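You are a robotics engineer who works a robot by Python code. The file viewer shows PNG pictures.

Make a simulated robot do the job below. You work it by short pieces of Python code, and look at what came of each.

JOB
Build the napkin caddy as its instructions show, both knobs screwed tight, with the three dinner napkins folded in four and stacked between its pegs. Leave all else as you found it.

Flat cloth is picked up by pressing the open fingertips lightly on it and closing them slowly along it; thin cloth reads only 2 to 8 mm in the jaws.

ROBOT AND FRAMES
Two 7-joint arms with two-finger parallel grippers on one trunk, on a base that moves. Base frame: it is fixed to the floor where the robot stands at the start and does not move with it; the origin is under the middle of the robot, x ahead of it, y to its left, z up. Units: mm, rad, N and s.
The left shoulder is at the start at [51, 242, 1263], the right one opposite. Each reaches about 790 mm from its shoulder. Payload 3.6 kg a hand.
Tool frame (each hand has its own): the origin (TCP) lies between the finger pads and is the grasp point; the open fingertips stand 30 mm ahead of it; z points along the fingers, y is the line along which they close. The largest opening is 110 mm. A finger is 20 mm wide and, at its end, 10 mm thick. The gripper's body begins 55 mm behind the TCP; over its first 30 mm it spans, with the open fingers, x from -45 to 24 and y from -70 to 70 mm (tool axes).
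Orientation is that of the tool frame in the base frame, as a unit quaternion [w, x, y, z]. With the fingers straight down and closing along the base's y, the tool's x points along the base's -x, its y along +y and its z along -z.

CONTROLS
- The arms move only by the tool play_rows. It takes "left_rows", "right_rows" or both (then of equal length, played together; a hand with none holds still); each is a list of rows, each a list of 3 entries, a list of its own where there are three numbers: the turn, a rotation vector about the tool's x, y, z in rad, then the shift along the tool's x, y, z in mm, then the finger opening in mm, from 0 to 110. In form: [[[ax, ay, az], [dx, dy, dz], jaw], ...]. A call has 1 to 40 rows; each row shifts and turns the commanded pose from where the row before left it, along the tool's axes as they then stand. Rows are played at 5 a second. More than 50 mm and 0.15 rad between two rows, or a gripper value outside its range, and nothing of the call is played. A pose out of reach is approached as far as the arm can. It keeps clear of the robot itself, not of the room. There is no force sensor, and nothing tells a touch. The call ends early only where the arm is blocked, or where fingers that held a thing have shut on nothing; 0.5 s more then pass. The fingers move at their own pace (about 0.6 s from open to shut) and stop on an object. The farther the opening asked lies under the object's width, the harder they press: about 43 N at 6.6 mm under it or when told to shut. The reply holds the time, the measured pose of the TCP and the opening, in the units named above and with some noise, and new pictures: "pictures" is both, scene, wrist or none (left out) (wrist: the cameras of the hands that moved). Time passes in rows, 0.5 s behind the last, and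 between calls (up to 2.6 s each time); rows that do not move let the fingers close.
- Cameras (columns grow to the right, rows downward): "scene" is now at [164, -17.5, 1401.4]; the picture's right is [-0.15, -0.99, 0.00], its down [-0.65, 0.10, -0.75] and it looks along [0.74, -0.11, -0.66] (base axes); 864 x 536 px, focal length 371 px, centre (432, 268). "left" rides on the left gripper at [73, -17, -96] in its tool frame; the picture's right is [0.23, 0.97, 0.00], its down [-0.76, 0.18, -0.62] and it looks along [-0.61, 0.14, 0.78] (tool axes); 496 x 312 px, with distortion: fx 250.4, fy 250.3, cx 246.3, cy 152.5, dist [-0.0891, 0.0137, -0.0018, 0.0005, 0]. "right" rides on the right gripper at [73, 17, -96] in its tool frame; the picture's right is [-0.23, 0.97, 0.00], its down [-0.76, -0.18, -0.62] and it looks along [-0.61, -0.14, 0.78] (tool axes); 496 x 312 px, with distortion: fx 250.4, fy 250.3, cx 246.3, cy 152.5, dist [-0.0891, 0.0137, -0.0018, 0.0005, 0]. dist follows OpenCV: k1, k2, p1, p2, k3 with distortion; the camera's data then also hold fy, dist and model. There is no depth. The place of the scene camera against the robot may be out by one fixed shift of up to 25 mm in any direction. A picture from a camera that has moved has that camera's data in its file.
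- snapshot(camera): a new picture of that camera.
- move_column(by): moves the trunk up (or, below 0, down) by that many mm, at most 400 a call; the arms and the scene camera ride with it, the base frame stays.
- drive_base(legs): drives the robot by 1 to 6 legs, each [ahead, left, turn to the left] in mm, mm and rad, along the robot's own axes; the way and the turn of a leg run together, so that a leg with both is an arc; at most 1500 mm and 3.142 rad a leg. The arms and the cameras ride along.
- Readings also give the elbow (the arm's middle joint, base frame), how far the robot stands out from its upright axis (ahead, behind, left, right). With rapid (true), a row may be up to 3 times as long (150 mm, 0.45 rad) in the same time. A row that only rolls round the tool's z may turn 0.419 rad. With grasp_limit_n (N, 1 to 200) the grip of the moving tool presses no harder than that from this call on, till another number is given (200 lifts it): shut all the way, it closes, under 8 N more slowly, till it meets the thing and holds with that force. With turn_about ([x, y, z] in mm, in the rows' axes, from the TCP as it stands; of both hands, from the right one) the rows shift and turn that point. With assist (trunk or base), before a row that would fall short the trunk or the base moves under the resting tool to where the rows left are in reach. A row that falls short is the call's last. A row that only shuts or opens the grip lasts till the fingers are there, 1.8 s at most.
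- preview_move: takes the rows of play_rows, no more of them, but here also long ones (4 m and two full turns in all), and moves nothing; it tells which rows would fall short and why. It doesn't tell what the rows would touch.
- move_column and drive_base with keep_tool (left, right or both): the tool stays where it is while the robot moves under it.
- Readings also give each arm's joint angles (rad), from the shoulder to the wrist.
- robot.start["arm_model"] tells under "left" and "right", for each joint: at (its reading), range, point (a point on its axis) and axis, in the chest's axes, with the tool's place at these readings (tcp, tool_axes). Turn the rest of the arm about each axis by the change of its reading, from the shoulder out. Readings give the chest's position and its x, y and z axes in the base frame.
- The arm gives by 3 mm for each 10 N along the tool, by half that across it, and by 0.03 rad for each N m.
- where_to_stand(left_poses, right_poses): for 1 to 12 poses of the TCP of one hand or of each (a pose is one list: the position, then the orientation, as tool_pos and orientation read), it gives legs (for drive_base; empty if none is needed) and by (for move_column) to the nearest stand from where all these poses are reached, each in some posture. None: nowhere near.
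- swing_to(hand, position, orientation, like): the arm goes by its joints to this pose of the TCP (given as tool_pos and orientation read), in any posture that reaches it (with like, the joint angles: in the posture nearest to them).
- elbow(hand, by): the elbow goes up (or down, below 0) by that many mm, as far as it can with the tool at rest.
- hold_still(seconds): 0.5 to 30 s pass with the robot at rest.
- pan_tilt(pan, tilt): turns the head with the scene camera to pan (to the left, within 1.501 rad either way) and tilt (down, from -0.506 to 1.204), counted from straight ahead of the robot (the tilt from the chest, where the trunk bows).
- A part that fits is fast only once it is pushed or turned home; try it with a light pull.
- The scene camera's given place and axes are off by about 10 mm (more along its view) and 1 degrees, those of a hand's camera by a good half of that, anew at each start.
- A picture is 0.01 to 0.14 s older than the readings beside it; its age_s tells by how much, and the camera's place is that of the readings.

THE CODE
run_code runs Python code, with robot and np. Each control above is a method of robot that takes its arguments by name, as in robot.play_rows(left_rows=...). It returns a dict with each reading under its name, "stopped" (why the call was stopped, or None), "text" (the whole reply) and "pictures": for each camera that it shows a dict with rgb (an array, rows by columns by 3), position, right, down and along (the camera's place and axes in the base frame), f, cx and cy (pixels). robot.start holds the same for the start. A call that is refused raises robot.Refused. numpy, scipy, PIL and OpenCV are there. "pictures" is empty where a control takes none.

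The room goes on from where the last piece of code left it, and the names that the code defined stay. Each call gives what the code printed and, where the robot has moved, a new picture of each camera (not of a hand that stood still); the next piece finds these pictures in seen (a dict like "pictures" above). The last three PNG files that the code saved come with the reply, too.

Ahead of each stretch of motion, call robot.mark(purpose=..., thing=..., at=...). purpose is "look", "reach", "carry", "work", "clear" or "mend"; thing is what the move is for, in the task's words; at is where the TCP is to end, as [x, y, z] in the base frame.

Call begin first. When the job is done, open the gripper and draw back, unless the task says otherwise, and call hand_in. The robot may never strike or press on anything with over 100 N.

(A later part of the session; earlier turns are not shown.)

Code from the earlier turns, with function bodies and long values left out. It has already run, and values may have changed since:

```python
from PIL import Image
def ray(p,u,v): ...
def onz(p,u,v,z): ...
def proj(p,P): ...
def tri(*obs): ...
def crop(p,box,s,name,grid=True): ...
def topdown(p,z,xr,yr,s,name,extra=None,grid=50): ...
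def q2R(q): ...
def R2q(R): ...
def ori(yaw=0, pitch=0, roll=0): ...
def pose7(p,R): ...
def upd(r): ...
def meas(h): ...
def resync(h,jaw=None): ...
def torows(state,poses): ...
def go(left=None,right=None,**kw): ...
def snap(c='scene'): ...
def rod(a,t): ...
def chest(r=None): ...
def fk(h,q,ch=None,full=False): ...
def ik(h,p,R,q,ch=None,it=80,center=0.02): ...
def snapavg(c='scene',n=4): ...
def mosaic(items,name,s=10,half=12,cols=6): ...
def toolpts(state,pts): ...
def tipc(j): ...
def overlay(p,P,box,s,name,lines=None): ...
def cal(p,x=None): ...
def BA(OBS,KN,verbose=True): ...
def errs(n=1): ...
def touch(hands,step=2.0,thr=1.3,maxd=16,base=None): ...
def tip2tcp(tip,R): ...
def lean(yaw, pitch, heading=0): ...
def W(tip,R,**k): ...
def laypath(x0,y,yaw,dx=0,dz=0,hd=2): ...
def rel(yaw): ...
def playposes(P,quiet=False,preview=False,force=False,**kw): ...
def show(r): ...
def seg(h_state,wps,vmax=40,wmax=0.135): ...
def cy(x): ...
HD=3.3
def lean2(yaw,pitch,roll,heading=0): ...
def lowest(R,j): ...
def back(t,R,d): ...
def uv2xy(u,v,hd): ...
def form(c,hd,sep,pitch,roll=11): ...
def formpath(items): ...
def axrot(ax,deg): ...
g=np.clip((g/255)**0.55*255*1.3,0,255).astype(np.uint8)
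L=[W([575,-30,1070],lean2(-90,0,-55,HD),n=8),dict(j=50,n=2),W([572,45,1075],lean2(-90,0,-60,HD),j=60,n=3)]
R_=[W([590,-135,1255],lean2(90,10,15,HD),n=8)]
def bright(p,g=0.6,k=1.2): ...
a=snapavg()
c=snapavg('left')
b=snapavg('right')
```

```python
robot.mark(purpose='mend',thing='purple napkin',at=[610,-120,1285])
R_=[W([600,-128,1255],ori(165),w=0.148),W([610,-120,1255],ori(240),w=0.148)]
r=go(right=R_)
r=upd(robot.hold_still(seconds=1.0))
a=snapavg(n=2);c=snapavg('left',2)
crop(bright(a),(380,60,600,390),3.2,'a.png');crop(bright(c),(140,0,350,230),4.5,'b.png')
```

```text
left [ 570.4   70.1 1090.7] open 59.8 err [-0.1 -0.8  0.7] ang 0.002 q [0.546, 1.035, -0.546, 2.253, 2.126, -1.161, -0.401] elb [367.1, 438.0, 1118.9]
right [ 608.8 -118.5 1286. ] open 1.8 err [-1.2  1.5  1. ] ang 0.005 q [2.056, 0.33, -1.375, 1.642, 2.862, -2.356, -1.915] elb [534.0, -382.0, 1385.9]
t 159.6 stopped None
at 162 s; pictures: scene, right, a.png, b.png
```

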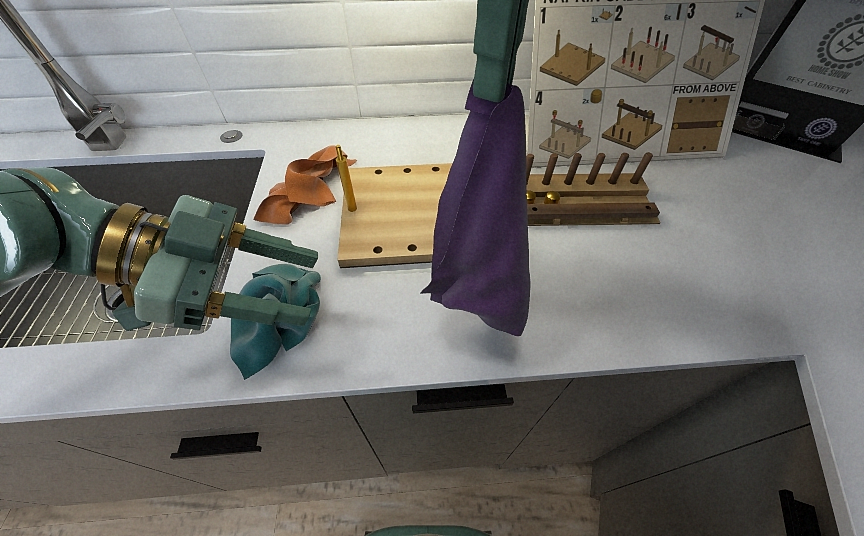

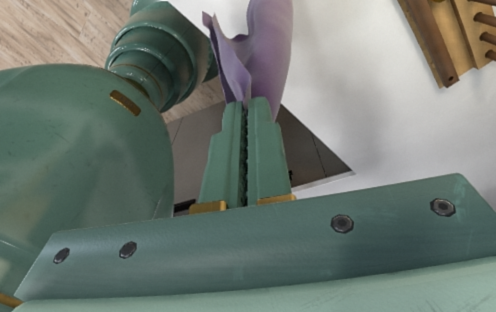

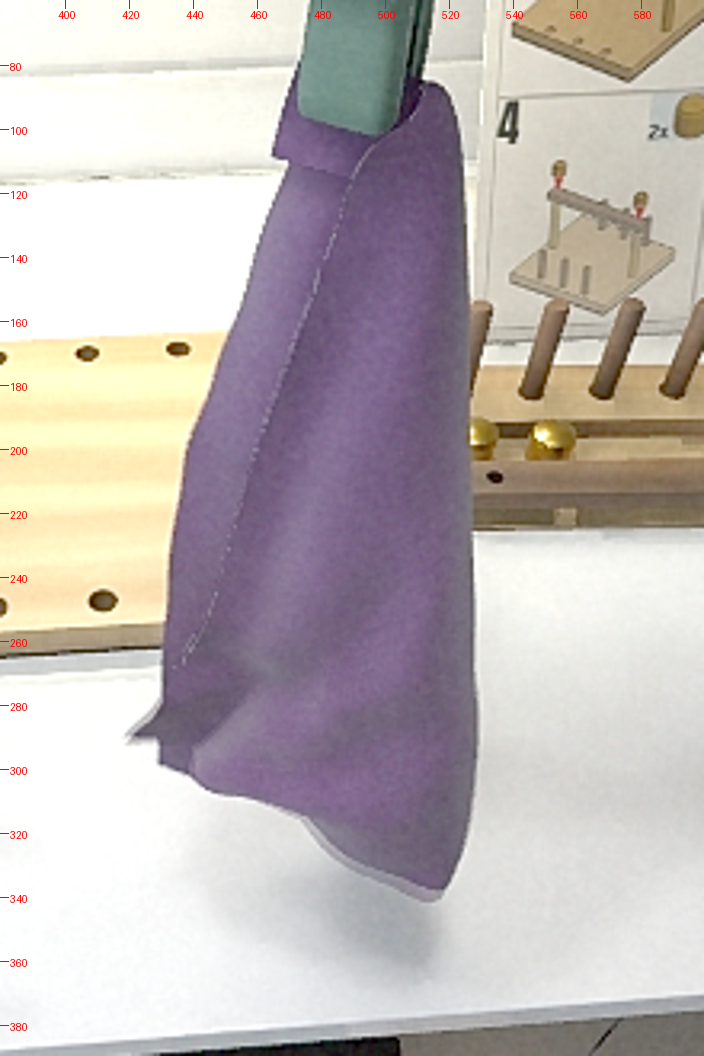

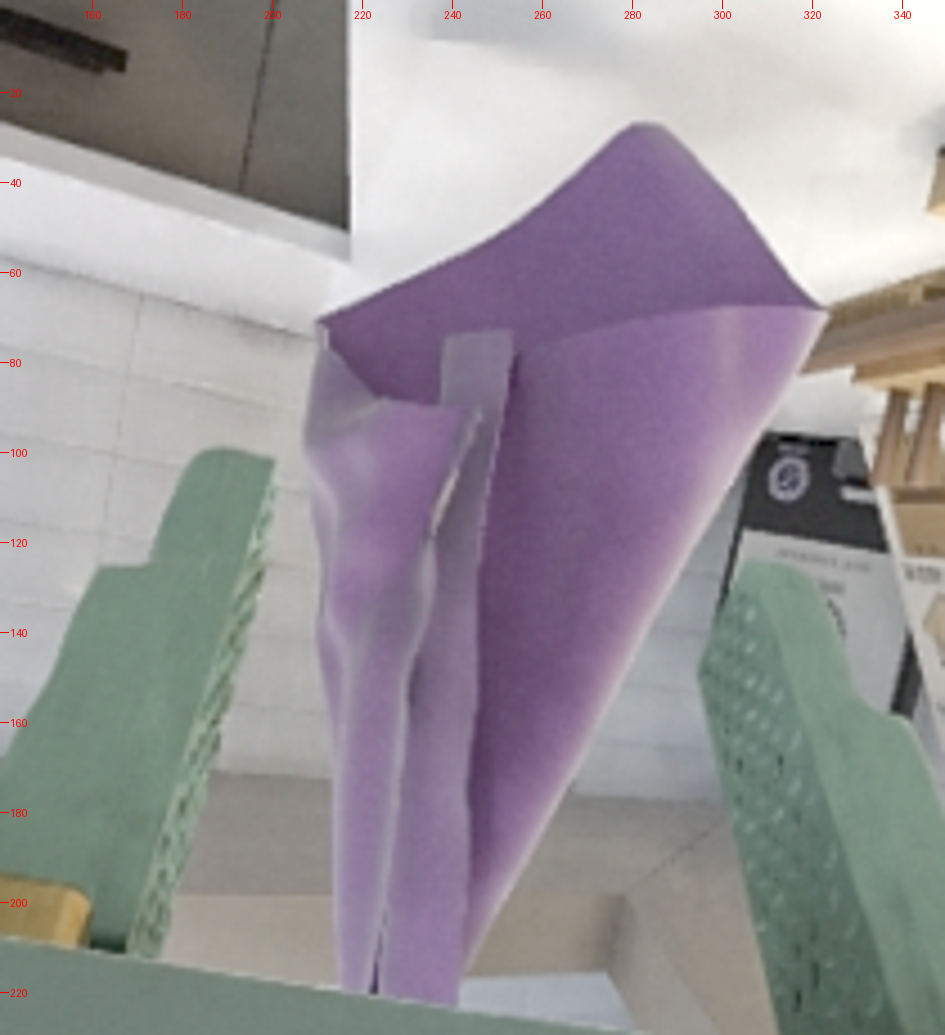

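```python
a=snapavg(n=2);c=snapavg('left',2);b=snapavg('right',2)
crop(bright(a),(405,240,485,320),12,'a.png');crop(bright(c),(200,55,280,135),12,'b.png');crop(bright(b),(190,0,300,110),8,'c.png')
print(tri((cal(a),419,290),(cal(c),246,90)),tri((cal(a),429,298),(cal(c),253,73)))
```

```text
(array([ 581.4,  -64.4, 1046. ]), [1.8, 1.8]) (array([ 585.6,  -75.1, 1025.7]), [0.5, 0.5])
at 162 s; pictures: a.png, b.png, c.png
```

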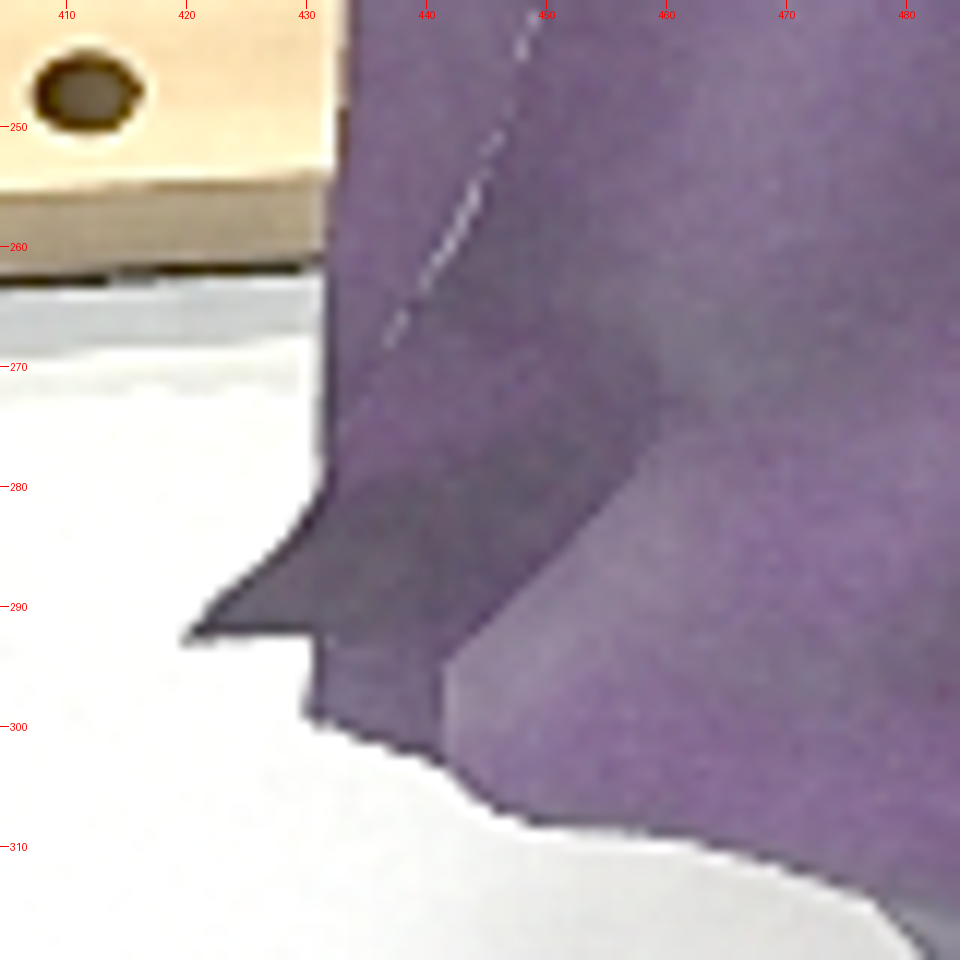

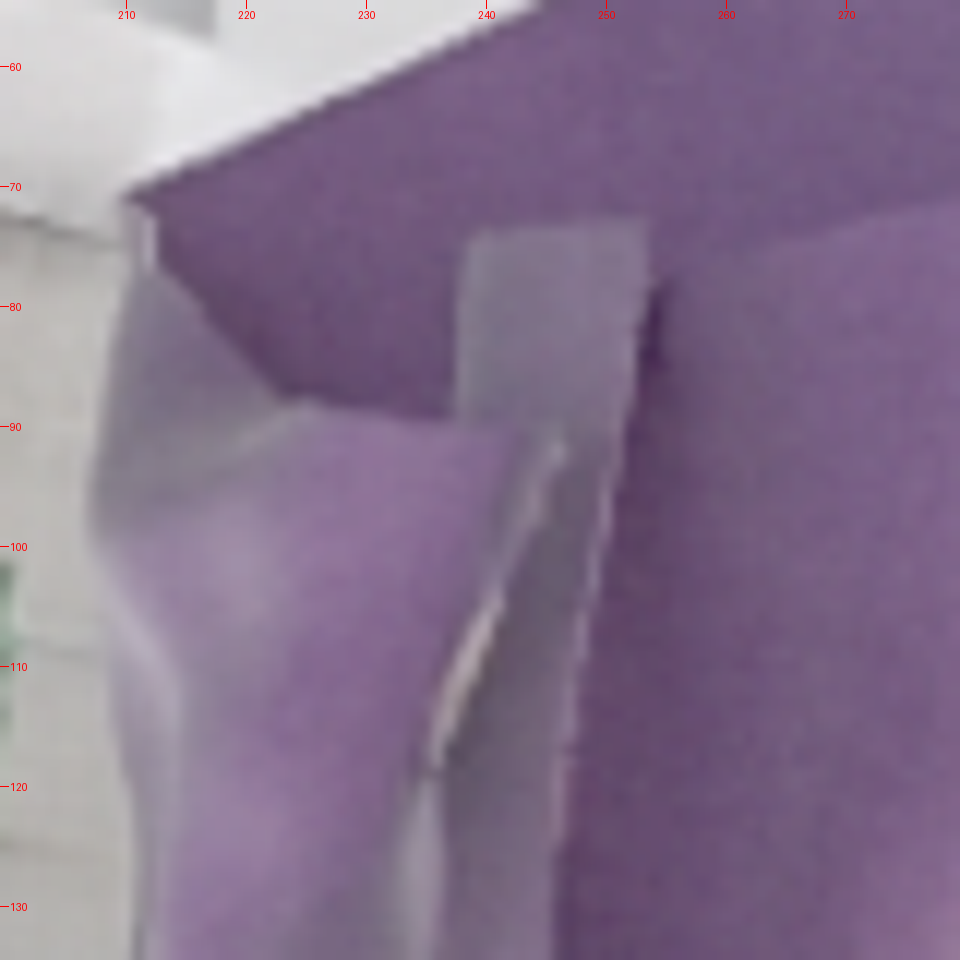

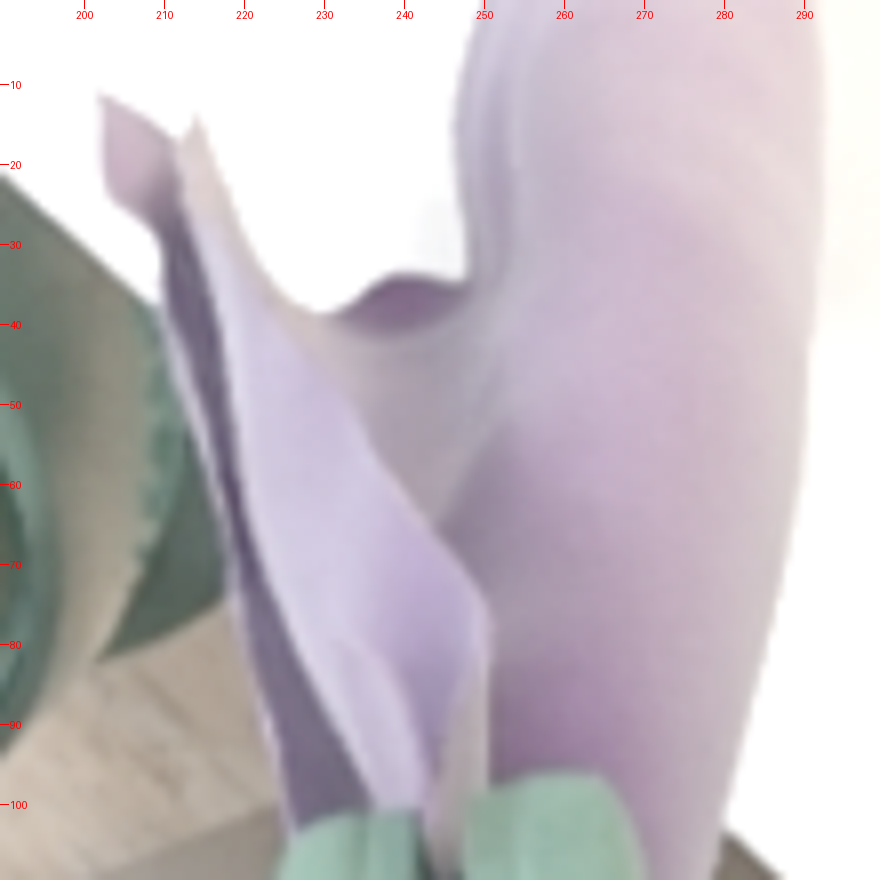

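```python
print(tri((cal(a),419.5,292.5),(cal(c),246.3,91),(cal(b),202,11)),tri((cal(a),430,299),(cal(c),253.3,72.7),(cal(b),214,14)))
RG=lean2(-90,0,-80,0)
robot.mark(purpose='mend',thing='purple napkin',at=[570,-15,1060])
r=go(left=[W([571,-48,1056],RG,j=40,n=5)])
a=snapavg(n=2);c=snapavg('left',2)
crop(bright(a),(370,220,490,340),8,'a.png');crop(bright(c),(180,40,330,190),6,'b.png')
```

```text
(array([ 580.4,  -64.9, 1045.9]), [0.1, 0.1, 0.1]) (array([ 585. ,  -77.1, 1025. ]), [0.9, 0.8, 1.4])
left [ 570.6  -19.9 1061.4] open 39.8 err [-0.4 -1.4  0.2] ang 0.004 q [0.391, 0.677, -0.595, 2.1, 2.096, -1.021, -0.728] elb [364.9, 361.1, 1028.0]
right [ 608.9 -118.4 1285.8] open 1.8 err [-1.1  1.6  0.8] ang 0.005 q [2.056, 0.33, -1.374, 1.642, 2.862, -2.356, -1.913] elb [534.0, -382.0, 1386.1]
t 163.1 stopped None
at 163 s; pictures: scene, left, a.png, b.png
```

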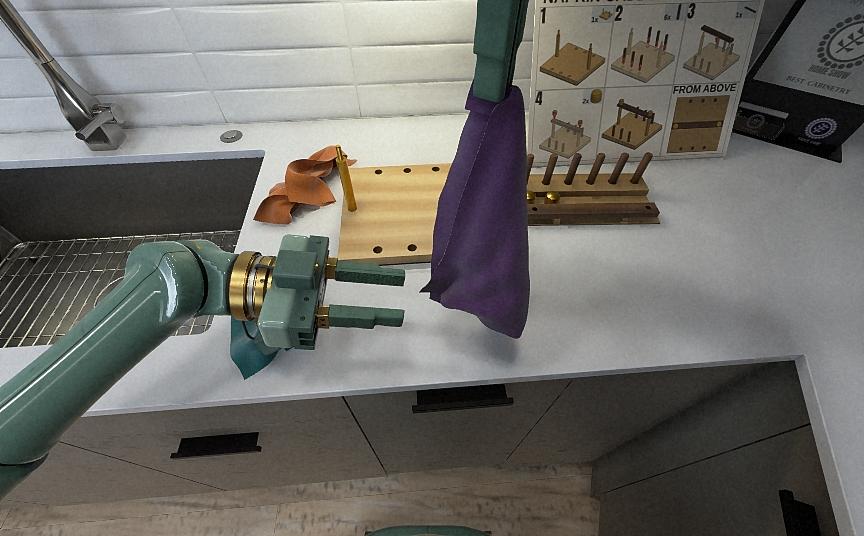

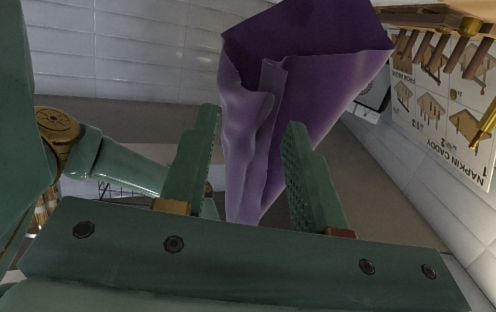

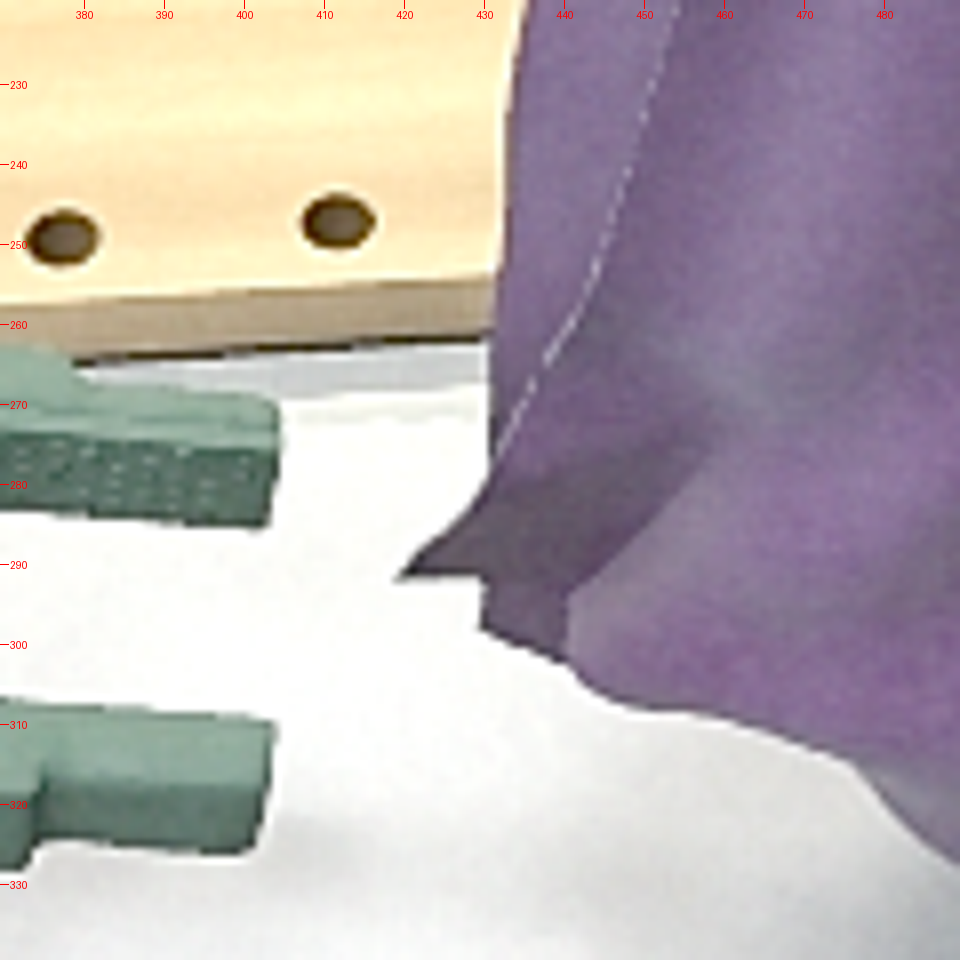

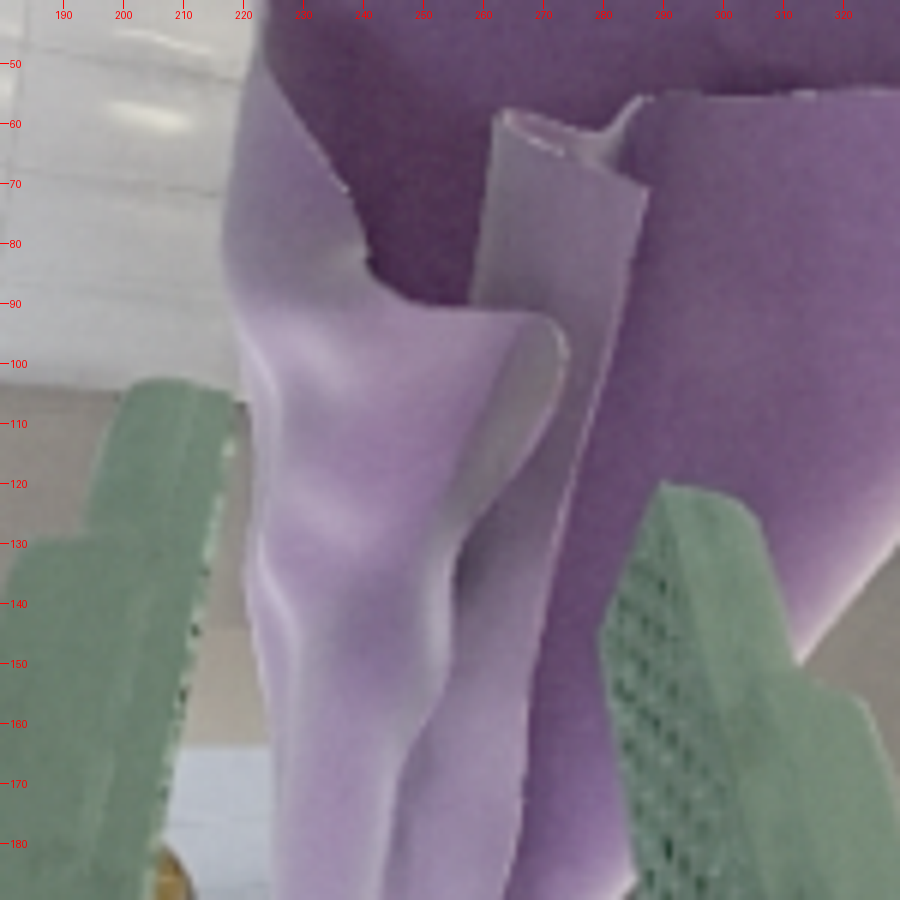

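```python
robot.mark(purpose='mend',thing='purple napkin',at=[551,-54,1055])
r=go(left=[W([568,-72,1050],RG,n=3),W([552,-73,1050],RG,n=3),W([551,-83,1050],RG,n=2)])
a=snapavg(n=2);c=snapavg('left',2)
crop(bright(a),(380,230,500,350),8,'a.png');crop(bright(c),(180,40,330,190),6,'b.png')
```

```text
left [ 551.1  -54.6 1055.8] open 39.8 err [ 0.1 -1.1  0.6] ang 0.004 q [0.382, 0.614, -0.672, 2.145, 1.922, -0.956, -0.653] elb [364.9, 343.2, 1015.0]
right [ 608.7 -118.3 1285.9] open 1.8 err [-1.3  1.7  0.9] ang 0.005 q [2.056, 0.33, -1.374, 1.642, 2.862, -2.356, -1.913] elb [534.0, -382.0, 1386.1]
t 165.4 stopped None
at 166 s; pictures: scene, left, a.png, b.png
```

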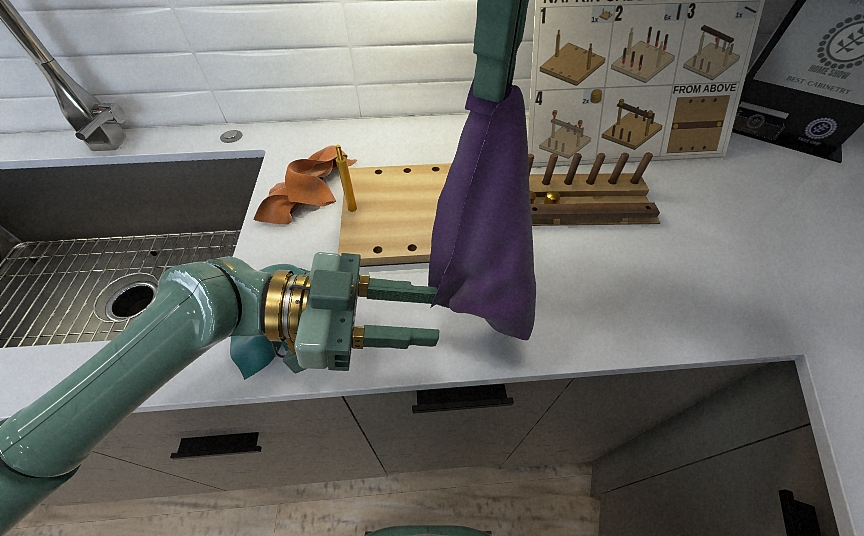

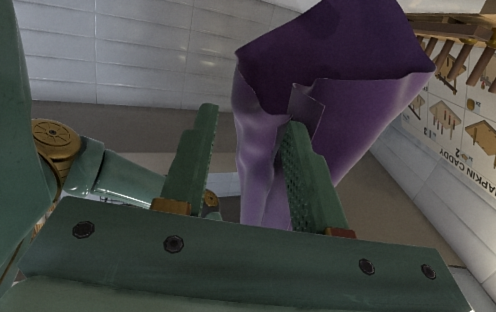

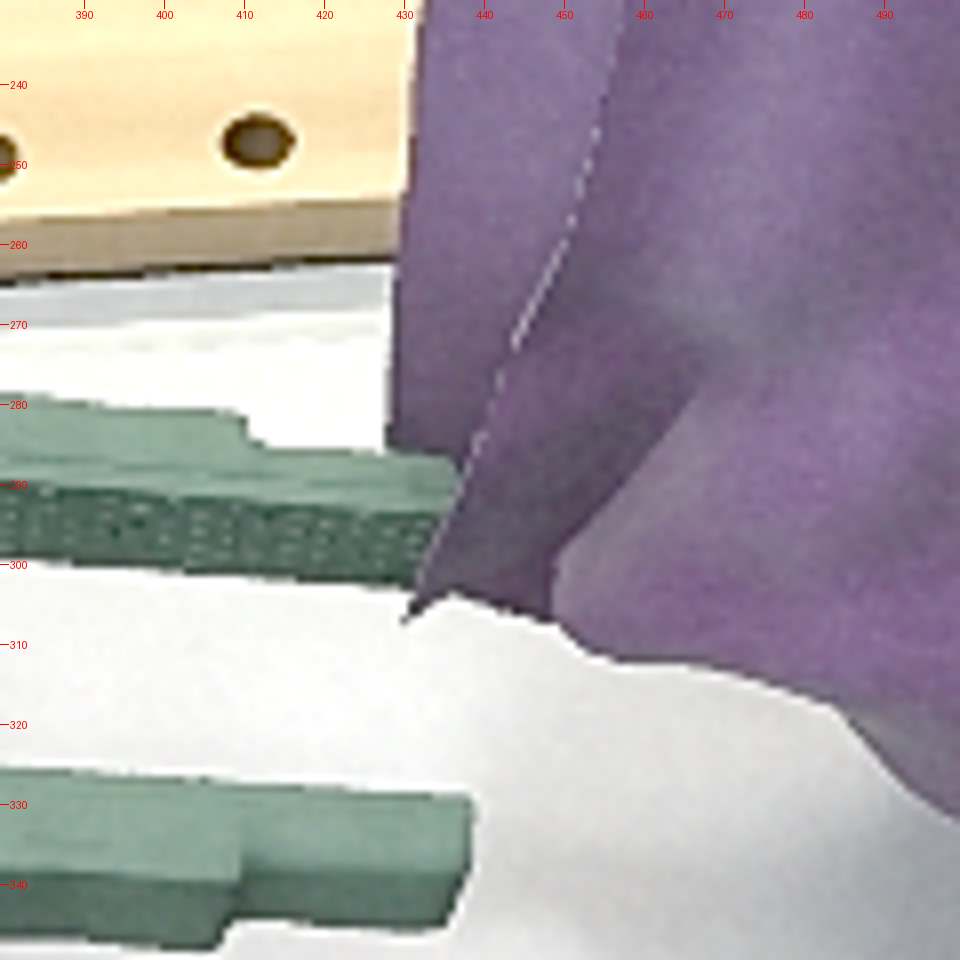

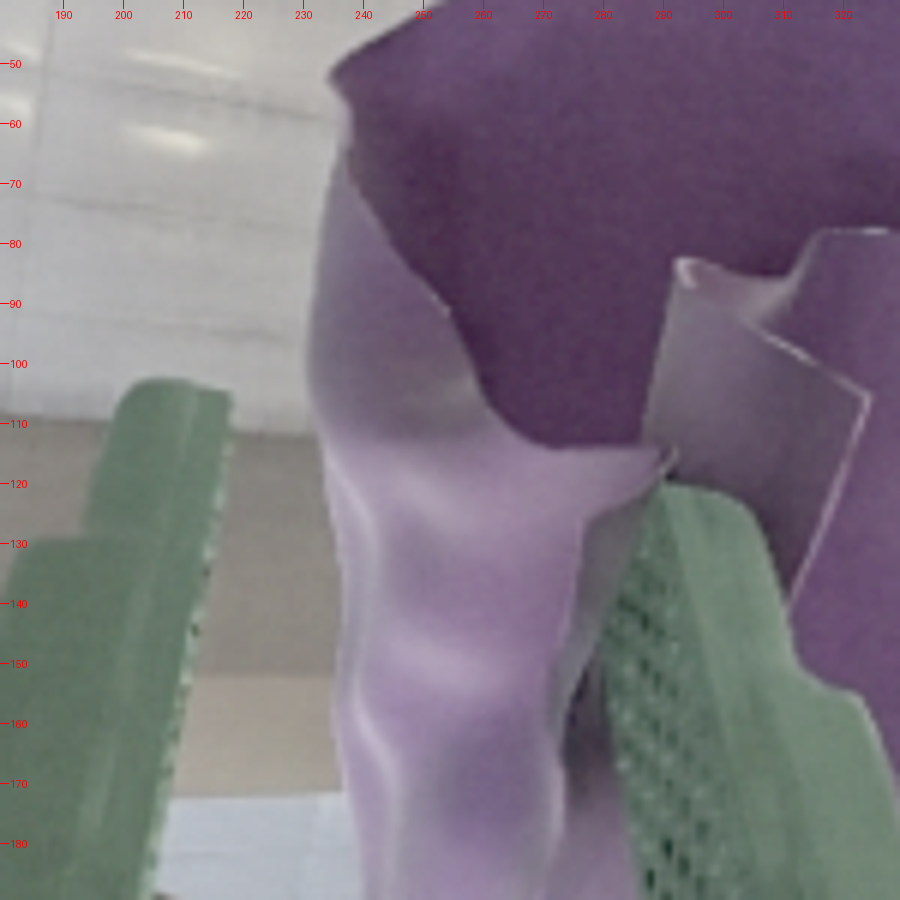

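```python
robot.mark(purpose='mend',thing='purple napkin',at=[559,-66,1050])
r=go(left=[W([559,-84,1047],RG,n=2),W([560,-96,1045],RG,n=3)])
a=snapavg(n=2);c=snapavg('left',2)
crop(bright(a),(380,230,500,350),8,'a.png');crop(bright(c),(180,40,330,190),6,'b.png')
```

```text
left [ 560.4  -67.6 1050.5] open 39.8 err [ 0.4 -1.1  0.3] ang 0.004 q [0.412, 0.567, -0.698, 2.096, 1.902, -0.958, -0.654] elb [373.9, 329.9, 1010.1]
right [ 608.8 -118.5 1285.8] open 1.8 err [-1.2  1.5  0.8] ang 0.005 q [2.056, 0.33, -1.374, 1.642, 2.862, -2.356, -1.913] elb [534.0, -382.0, 1386.1]
t 167.0 stopped None
at 167 s; pictures: scene, left, a.png, b.png
```

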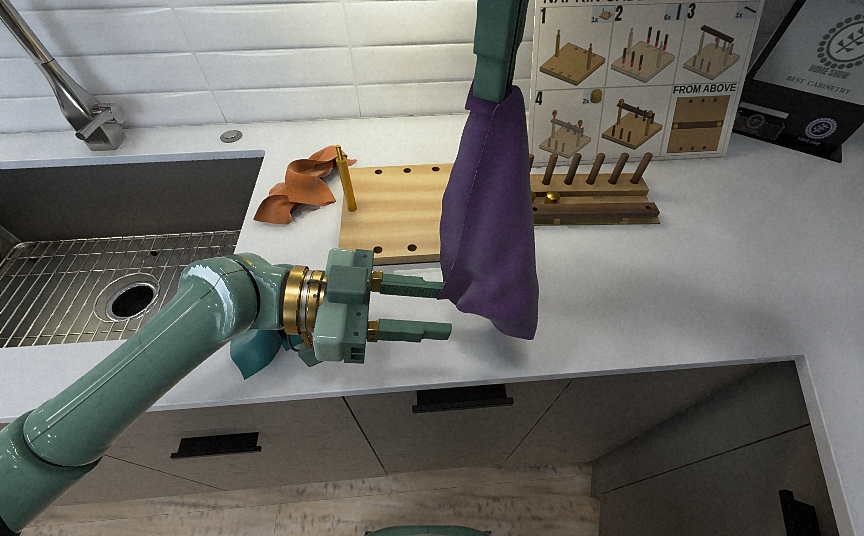

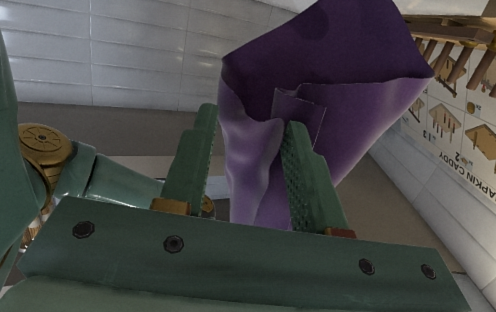

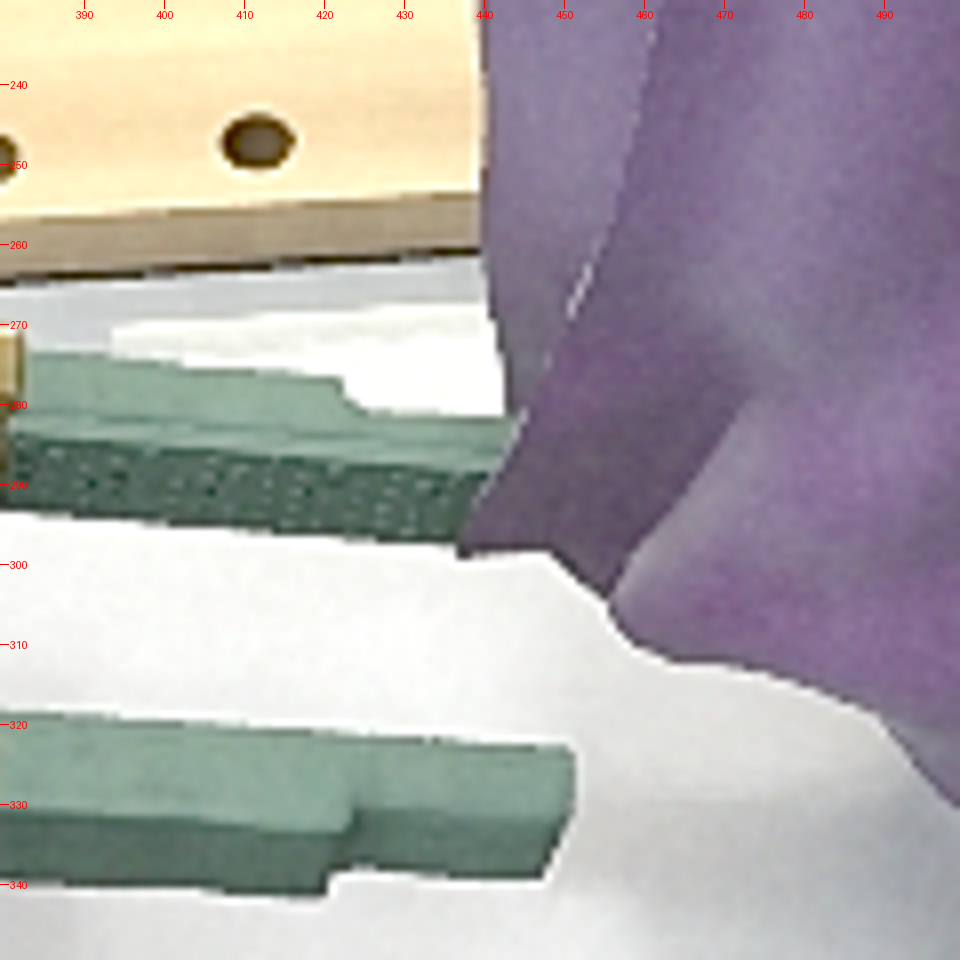

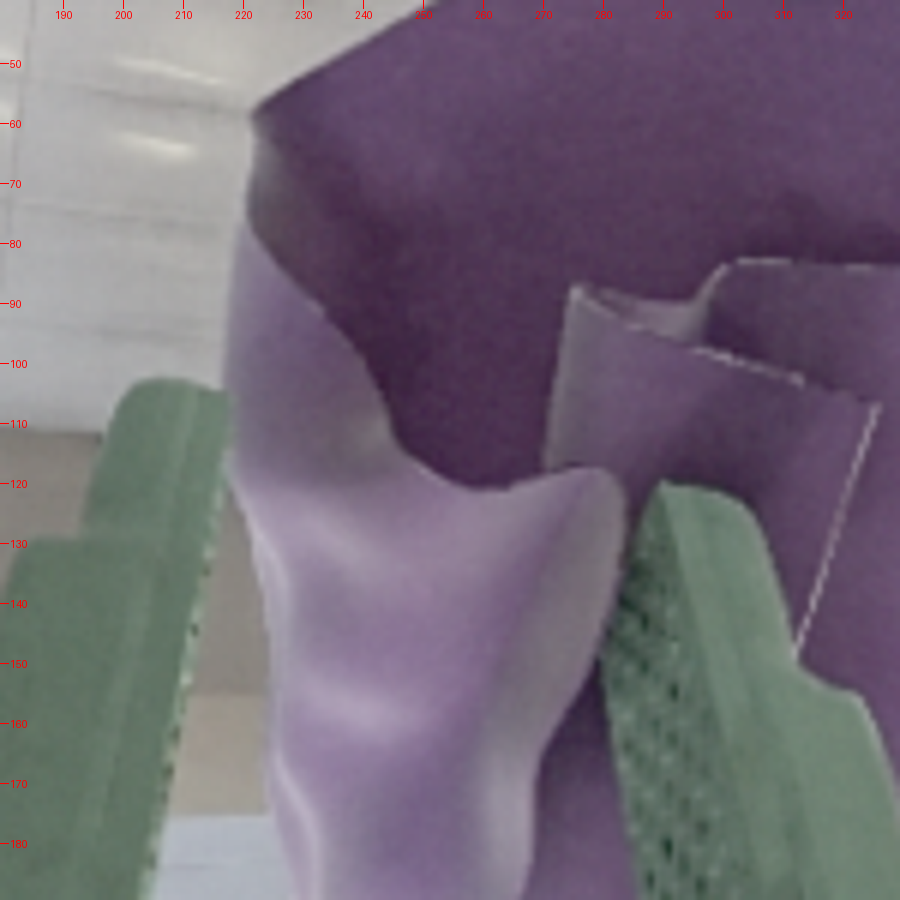

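```python
robot.mark(purpose='mend',thing='purple napkin',at=[579,-72,1050])
r=go(left=[dict(d=[1,-5,0],n=1),dict(d=[17,0,0],j=5,n=5),dict(j=0,n=1)])
a=snapavg(n=2);c=snapavg('left',2)
crop(bright(a),(380,230,500,350),8,'a.png');crop(bright(c),(180,40,330,190),6,'b.png')
```

```text
left [ 578.3  -72.8 1050.8] open 1.8 err [ 0.3 -1.3  0.6] ang 0.005 q [0.459, 0.534, -0.705, 2.028, 1.932, -0.981, -0.672] elb [388.0, 320.1, 1010.9]
right [ 608.8 -118.5 1285.8] open 1.8 err [-1.2  1.5  0.8] ang 0.005 q [2.056, 0.33, -1.374, 1.642, 2.862, -2.356, -1.913] elb [534.1, -382.1, 1385.1]
t 169.1 stopped None
at 169 s; pictures: scene, left, a.png, b.png
```

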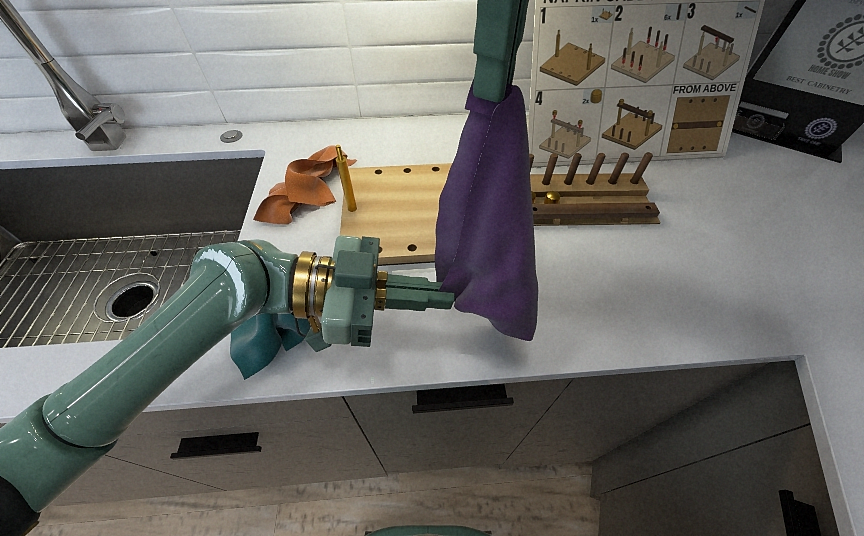

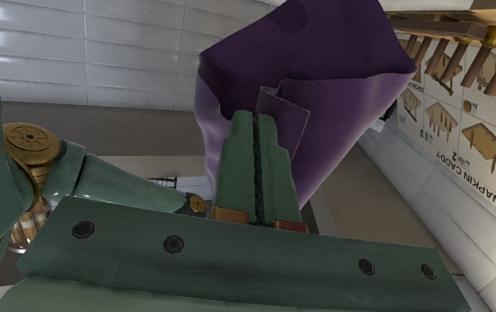

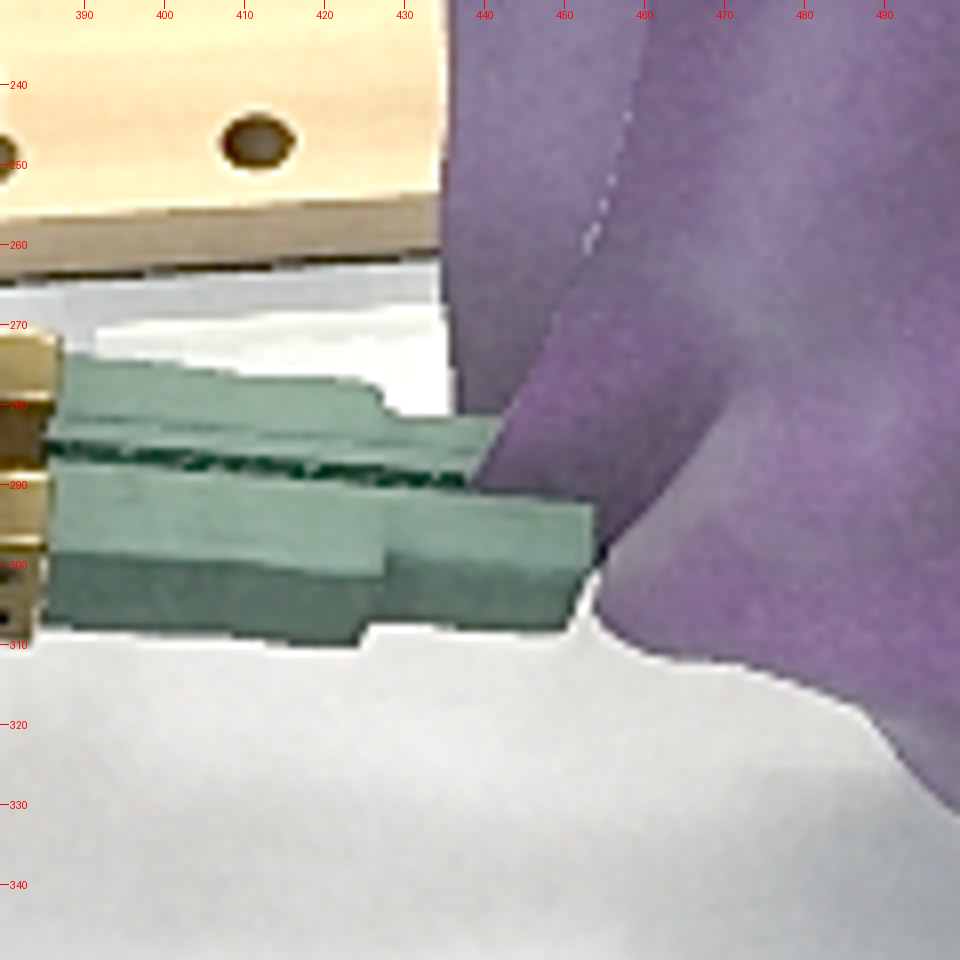

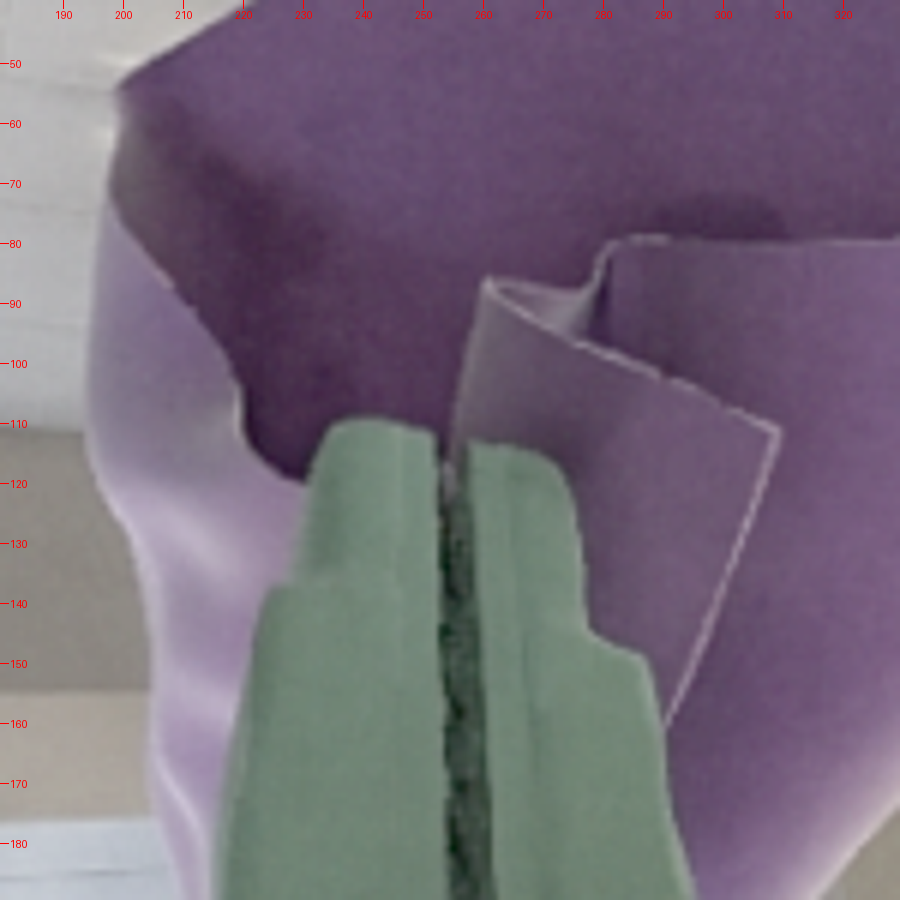

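```python
robot.mark(purpose='mend',thing='purple napkin',at=[560,25,1225])
L=[W([572,-55,1085],lean2(-90,0,-58,0),n=6),W([564,-5,1150],lean2(-90,0,-32,HD),n=6),W([560,24,1198],lean2(-90,0,-10,HD),n=7)]
R_=[W([600,-150,1245],ori(193),n=6),W([586,-188,1210],ori(146),n=6),W([574,-216,1170],lean2(90,0,0,HD),n=7)]
r=go(left=L,right=R_)
```

```text
left [ 559.5   28.1 1228.3] open 1.8 err [-0.2 -1.1  0.8] ang 0.004 q [1.874, 0.627, -1.272, 2.094, 2.625, -2.049, 0.731] elb [526.9, 335.9, 1329.1]
right [ 573.5 -215.7 1201.5] open 1.8 err [-0.5  0.3  1.5] ang 0.004 q [2.468, 0.632, -2.065, 2.086, 2.621, -1.58, 0.035] elb [448.0, -471.1, 1447.0]
t 173.4 stopped None
at 174 s; pictures: scene, right, left
```

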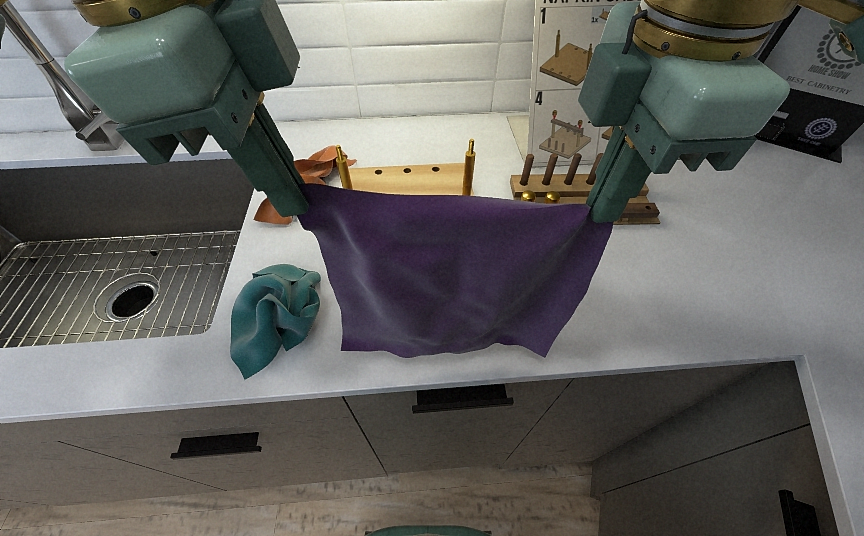

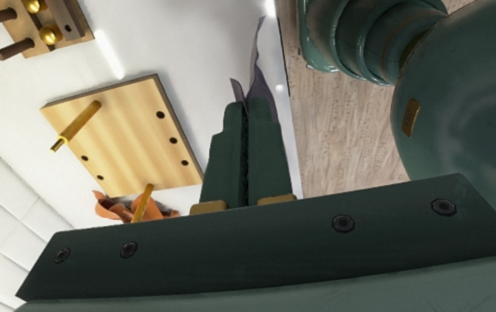

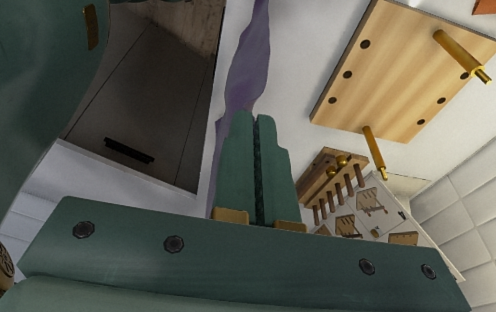

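```python
HC=3.6
def sheet(c,tang,offL,offR,sep,pitch,hd=HC,rollL=-10,rollR=0):
    # c: centre (x,y,z) of the reference line; tang: (along heading, up) unit tangent of the sheet toward the hands
    u=np.r_[uv2xy(1,0,hd),0];v=np.r_[uv2xy(0,1,hd),0]; t=u*tang[0]+np.array([0,0,tang[1]])
    return W(np.array(c)+v*sep/2+t*offL+[0,0,.7],lean2(-90,pitch,rollL,hd)),W(np.array(c)-v*sep/2+t*offR-[0,0,.7],lean2(90,pitch,rollR,hd))
def sheetpath(items,offL,offR,sep,y0,**k):
    L=[];R_=[]
    for x,z,tang,pt,n in items:
        a,b=sheet([x,y0+(x-600)*np.tan(np.radians(HC)),z],tang,offL,offR,sep,pt,**k); a['n']=b['n']=n;L.append(a);R_.append(b)
    return dict(left=L,right=R_)
robot.mark(purpose='work',thing='purple napkin',at=[715,-225,1043])
P=sheetpath([(515,1165,(0,1),0,3),(503,1125,(0,1),0,3),(560,1105,(.1,1),0,3),(630,1060,(.2,.98),0,4),(706,1013,(.25,.97),0,5)],29,0,244,-108)
r=go(**P)
a=snapavg();_=topdown(cal(a),912,(480,780),(-300,100),3,'a.png')
```

```text
left [ 705.6   24.  1071.7] open 1.8 err [ 0.4 -2.1  0.3] ang 0.007 q [1.426, 0.487, -1.258, 1.62, 2.096, -1.976, 0.243] elb [549.0, 296.1, 1205.0]
right [ 713.5 -221.6 1043.4] open 1.8 err [-0.2  1.5  1.1] ang 0.004 q [1.96, 0.468, -2.112, 1.576, 2.26, -1.403, -0.276] elb [535.9, -427.0, 1335.1]
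t 178.4 stopped None
at 179 s; pictures: scene, right, left, a.png
```

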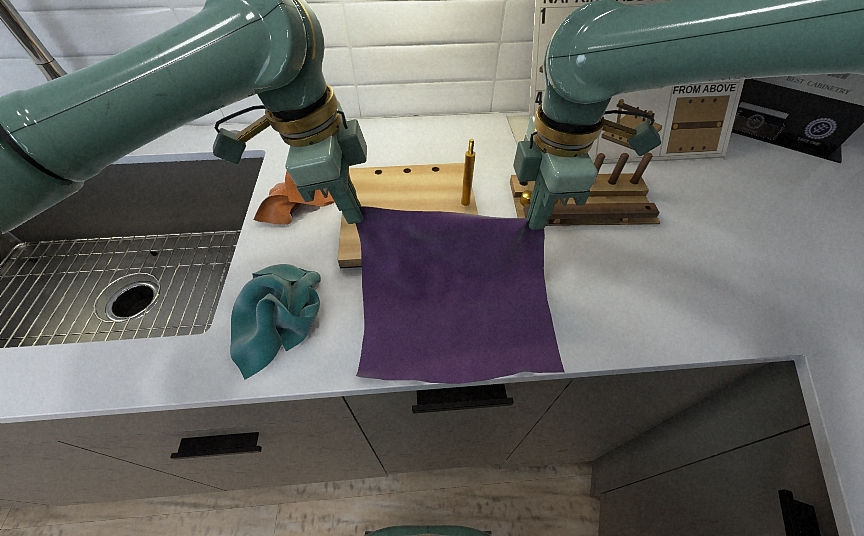

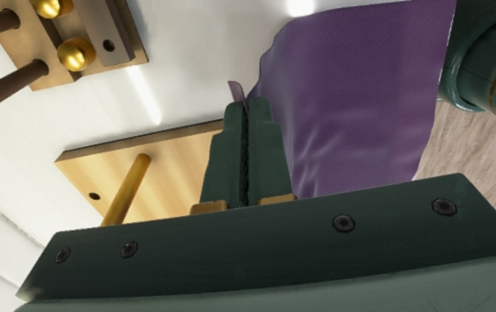

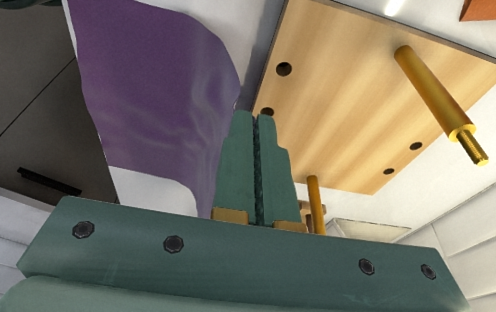

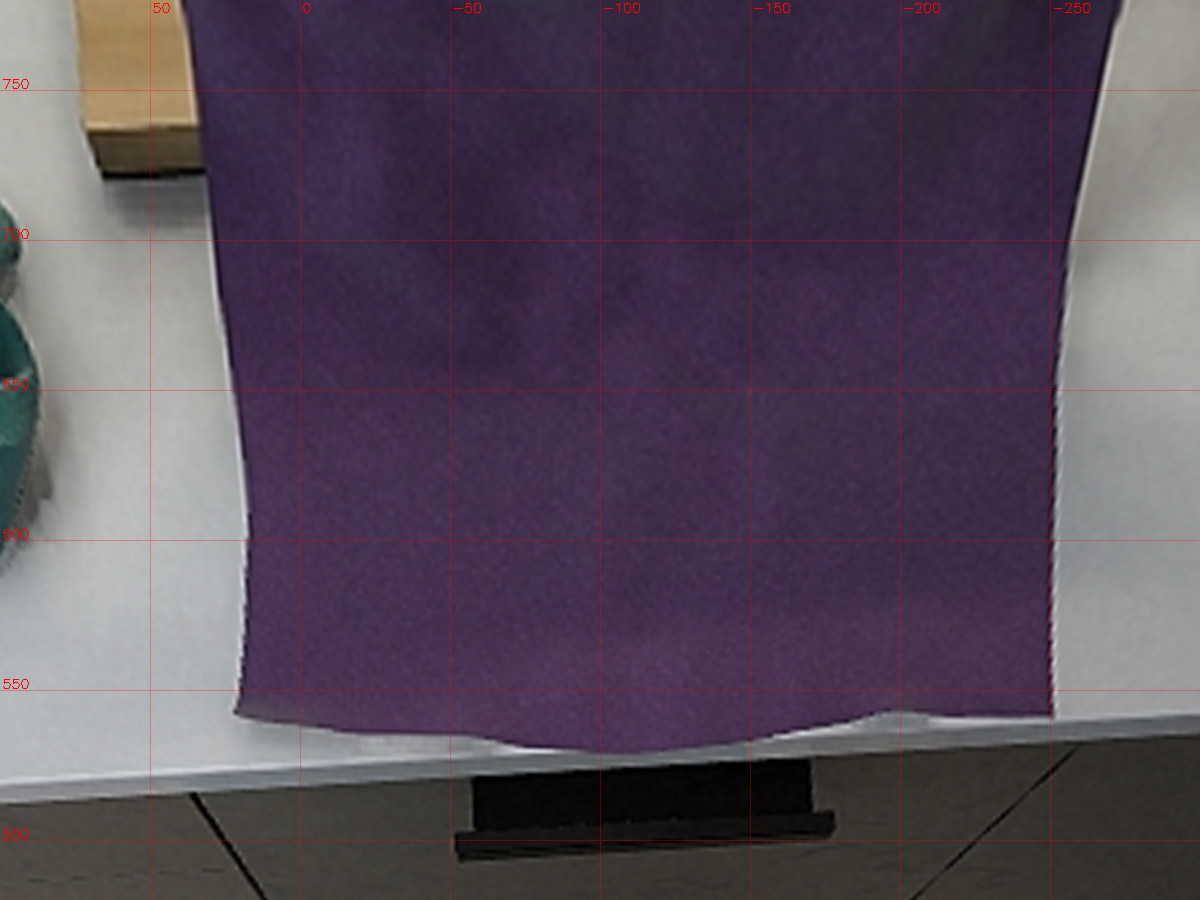

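```python
robot.mark(purpose='work',thing='purple napkin',at=[755,-219,962])
P=sheetpath([(729,990,(.45,.9),10,2),(749,960,(.7,.7),18,3),(759,936,(.93,.37),25,3)],29,0,243,-108)
r=go(**P,quiet=True)
robot.mark(purpose='clear',thing='purple napkin',at=[690,-215,1040])
L=[dict(d=[0,0,5],j=24,n=2),dict(d=[-4,0,28],j=34,n=2),W([700,10,1010],lean2(-90,8,-6,HC),j=44,n=4)]
R_=[dict(d=[0,0,5],j=24,n=2),dict(d=[-4,0,28],j=34,n=2),W([700,-225,1010],lean2(90,8,6,HC),j=44,n=4)]
r=go(left=L,right=R_)
a=snapavg();_=topdown(cal(a),912,(480,880),(-320,100),2.7,'a.png')
```

```text
left [ 696.6   11.8 1040.1] open 44.6 err [ 0.9 -1.1  0.6] ang 0.005 q [1.349, 0.457, -1.285, 1.735, 1.859, -1.976, 0.347] elb [546.2, 288.0, 1182.0]
right [ 695.3 -227.5 1041.2] open 44.9 err [-0.8  0.9  1.7] ang 0.004 q [1.944, 0.635, -2.065, 1.803, 2.004, -1.234, -0.209] elb [513.0, -473.0, 1325.0]
t 183.6 stopped None
at 184 s; pictures: scene, right, left, a.png
```

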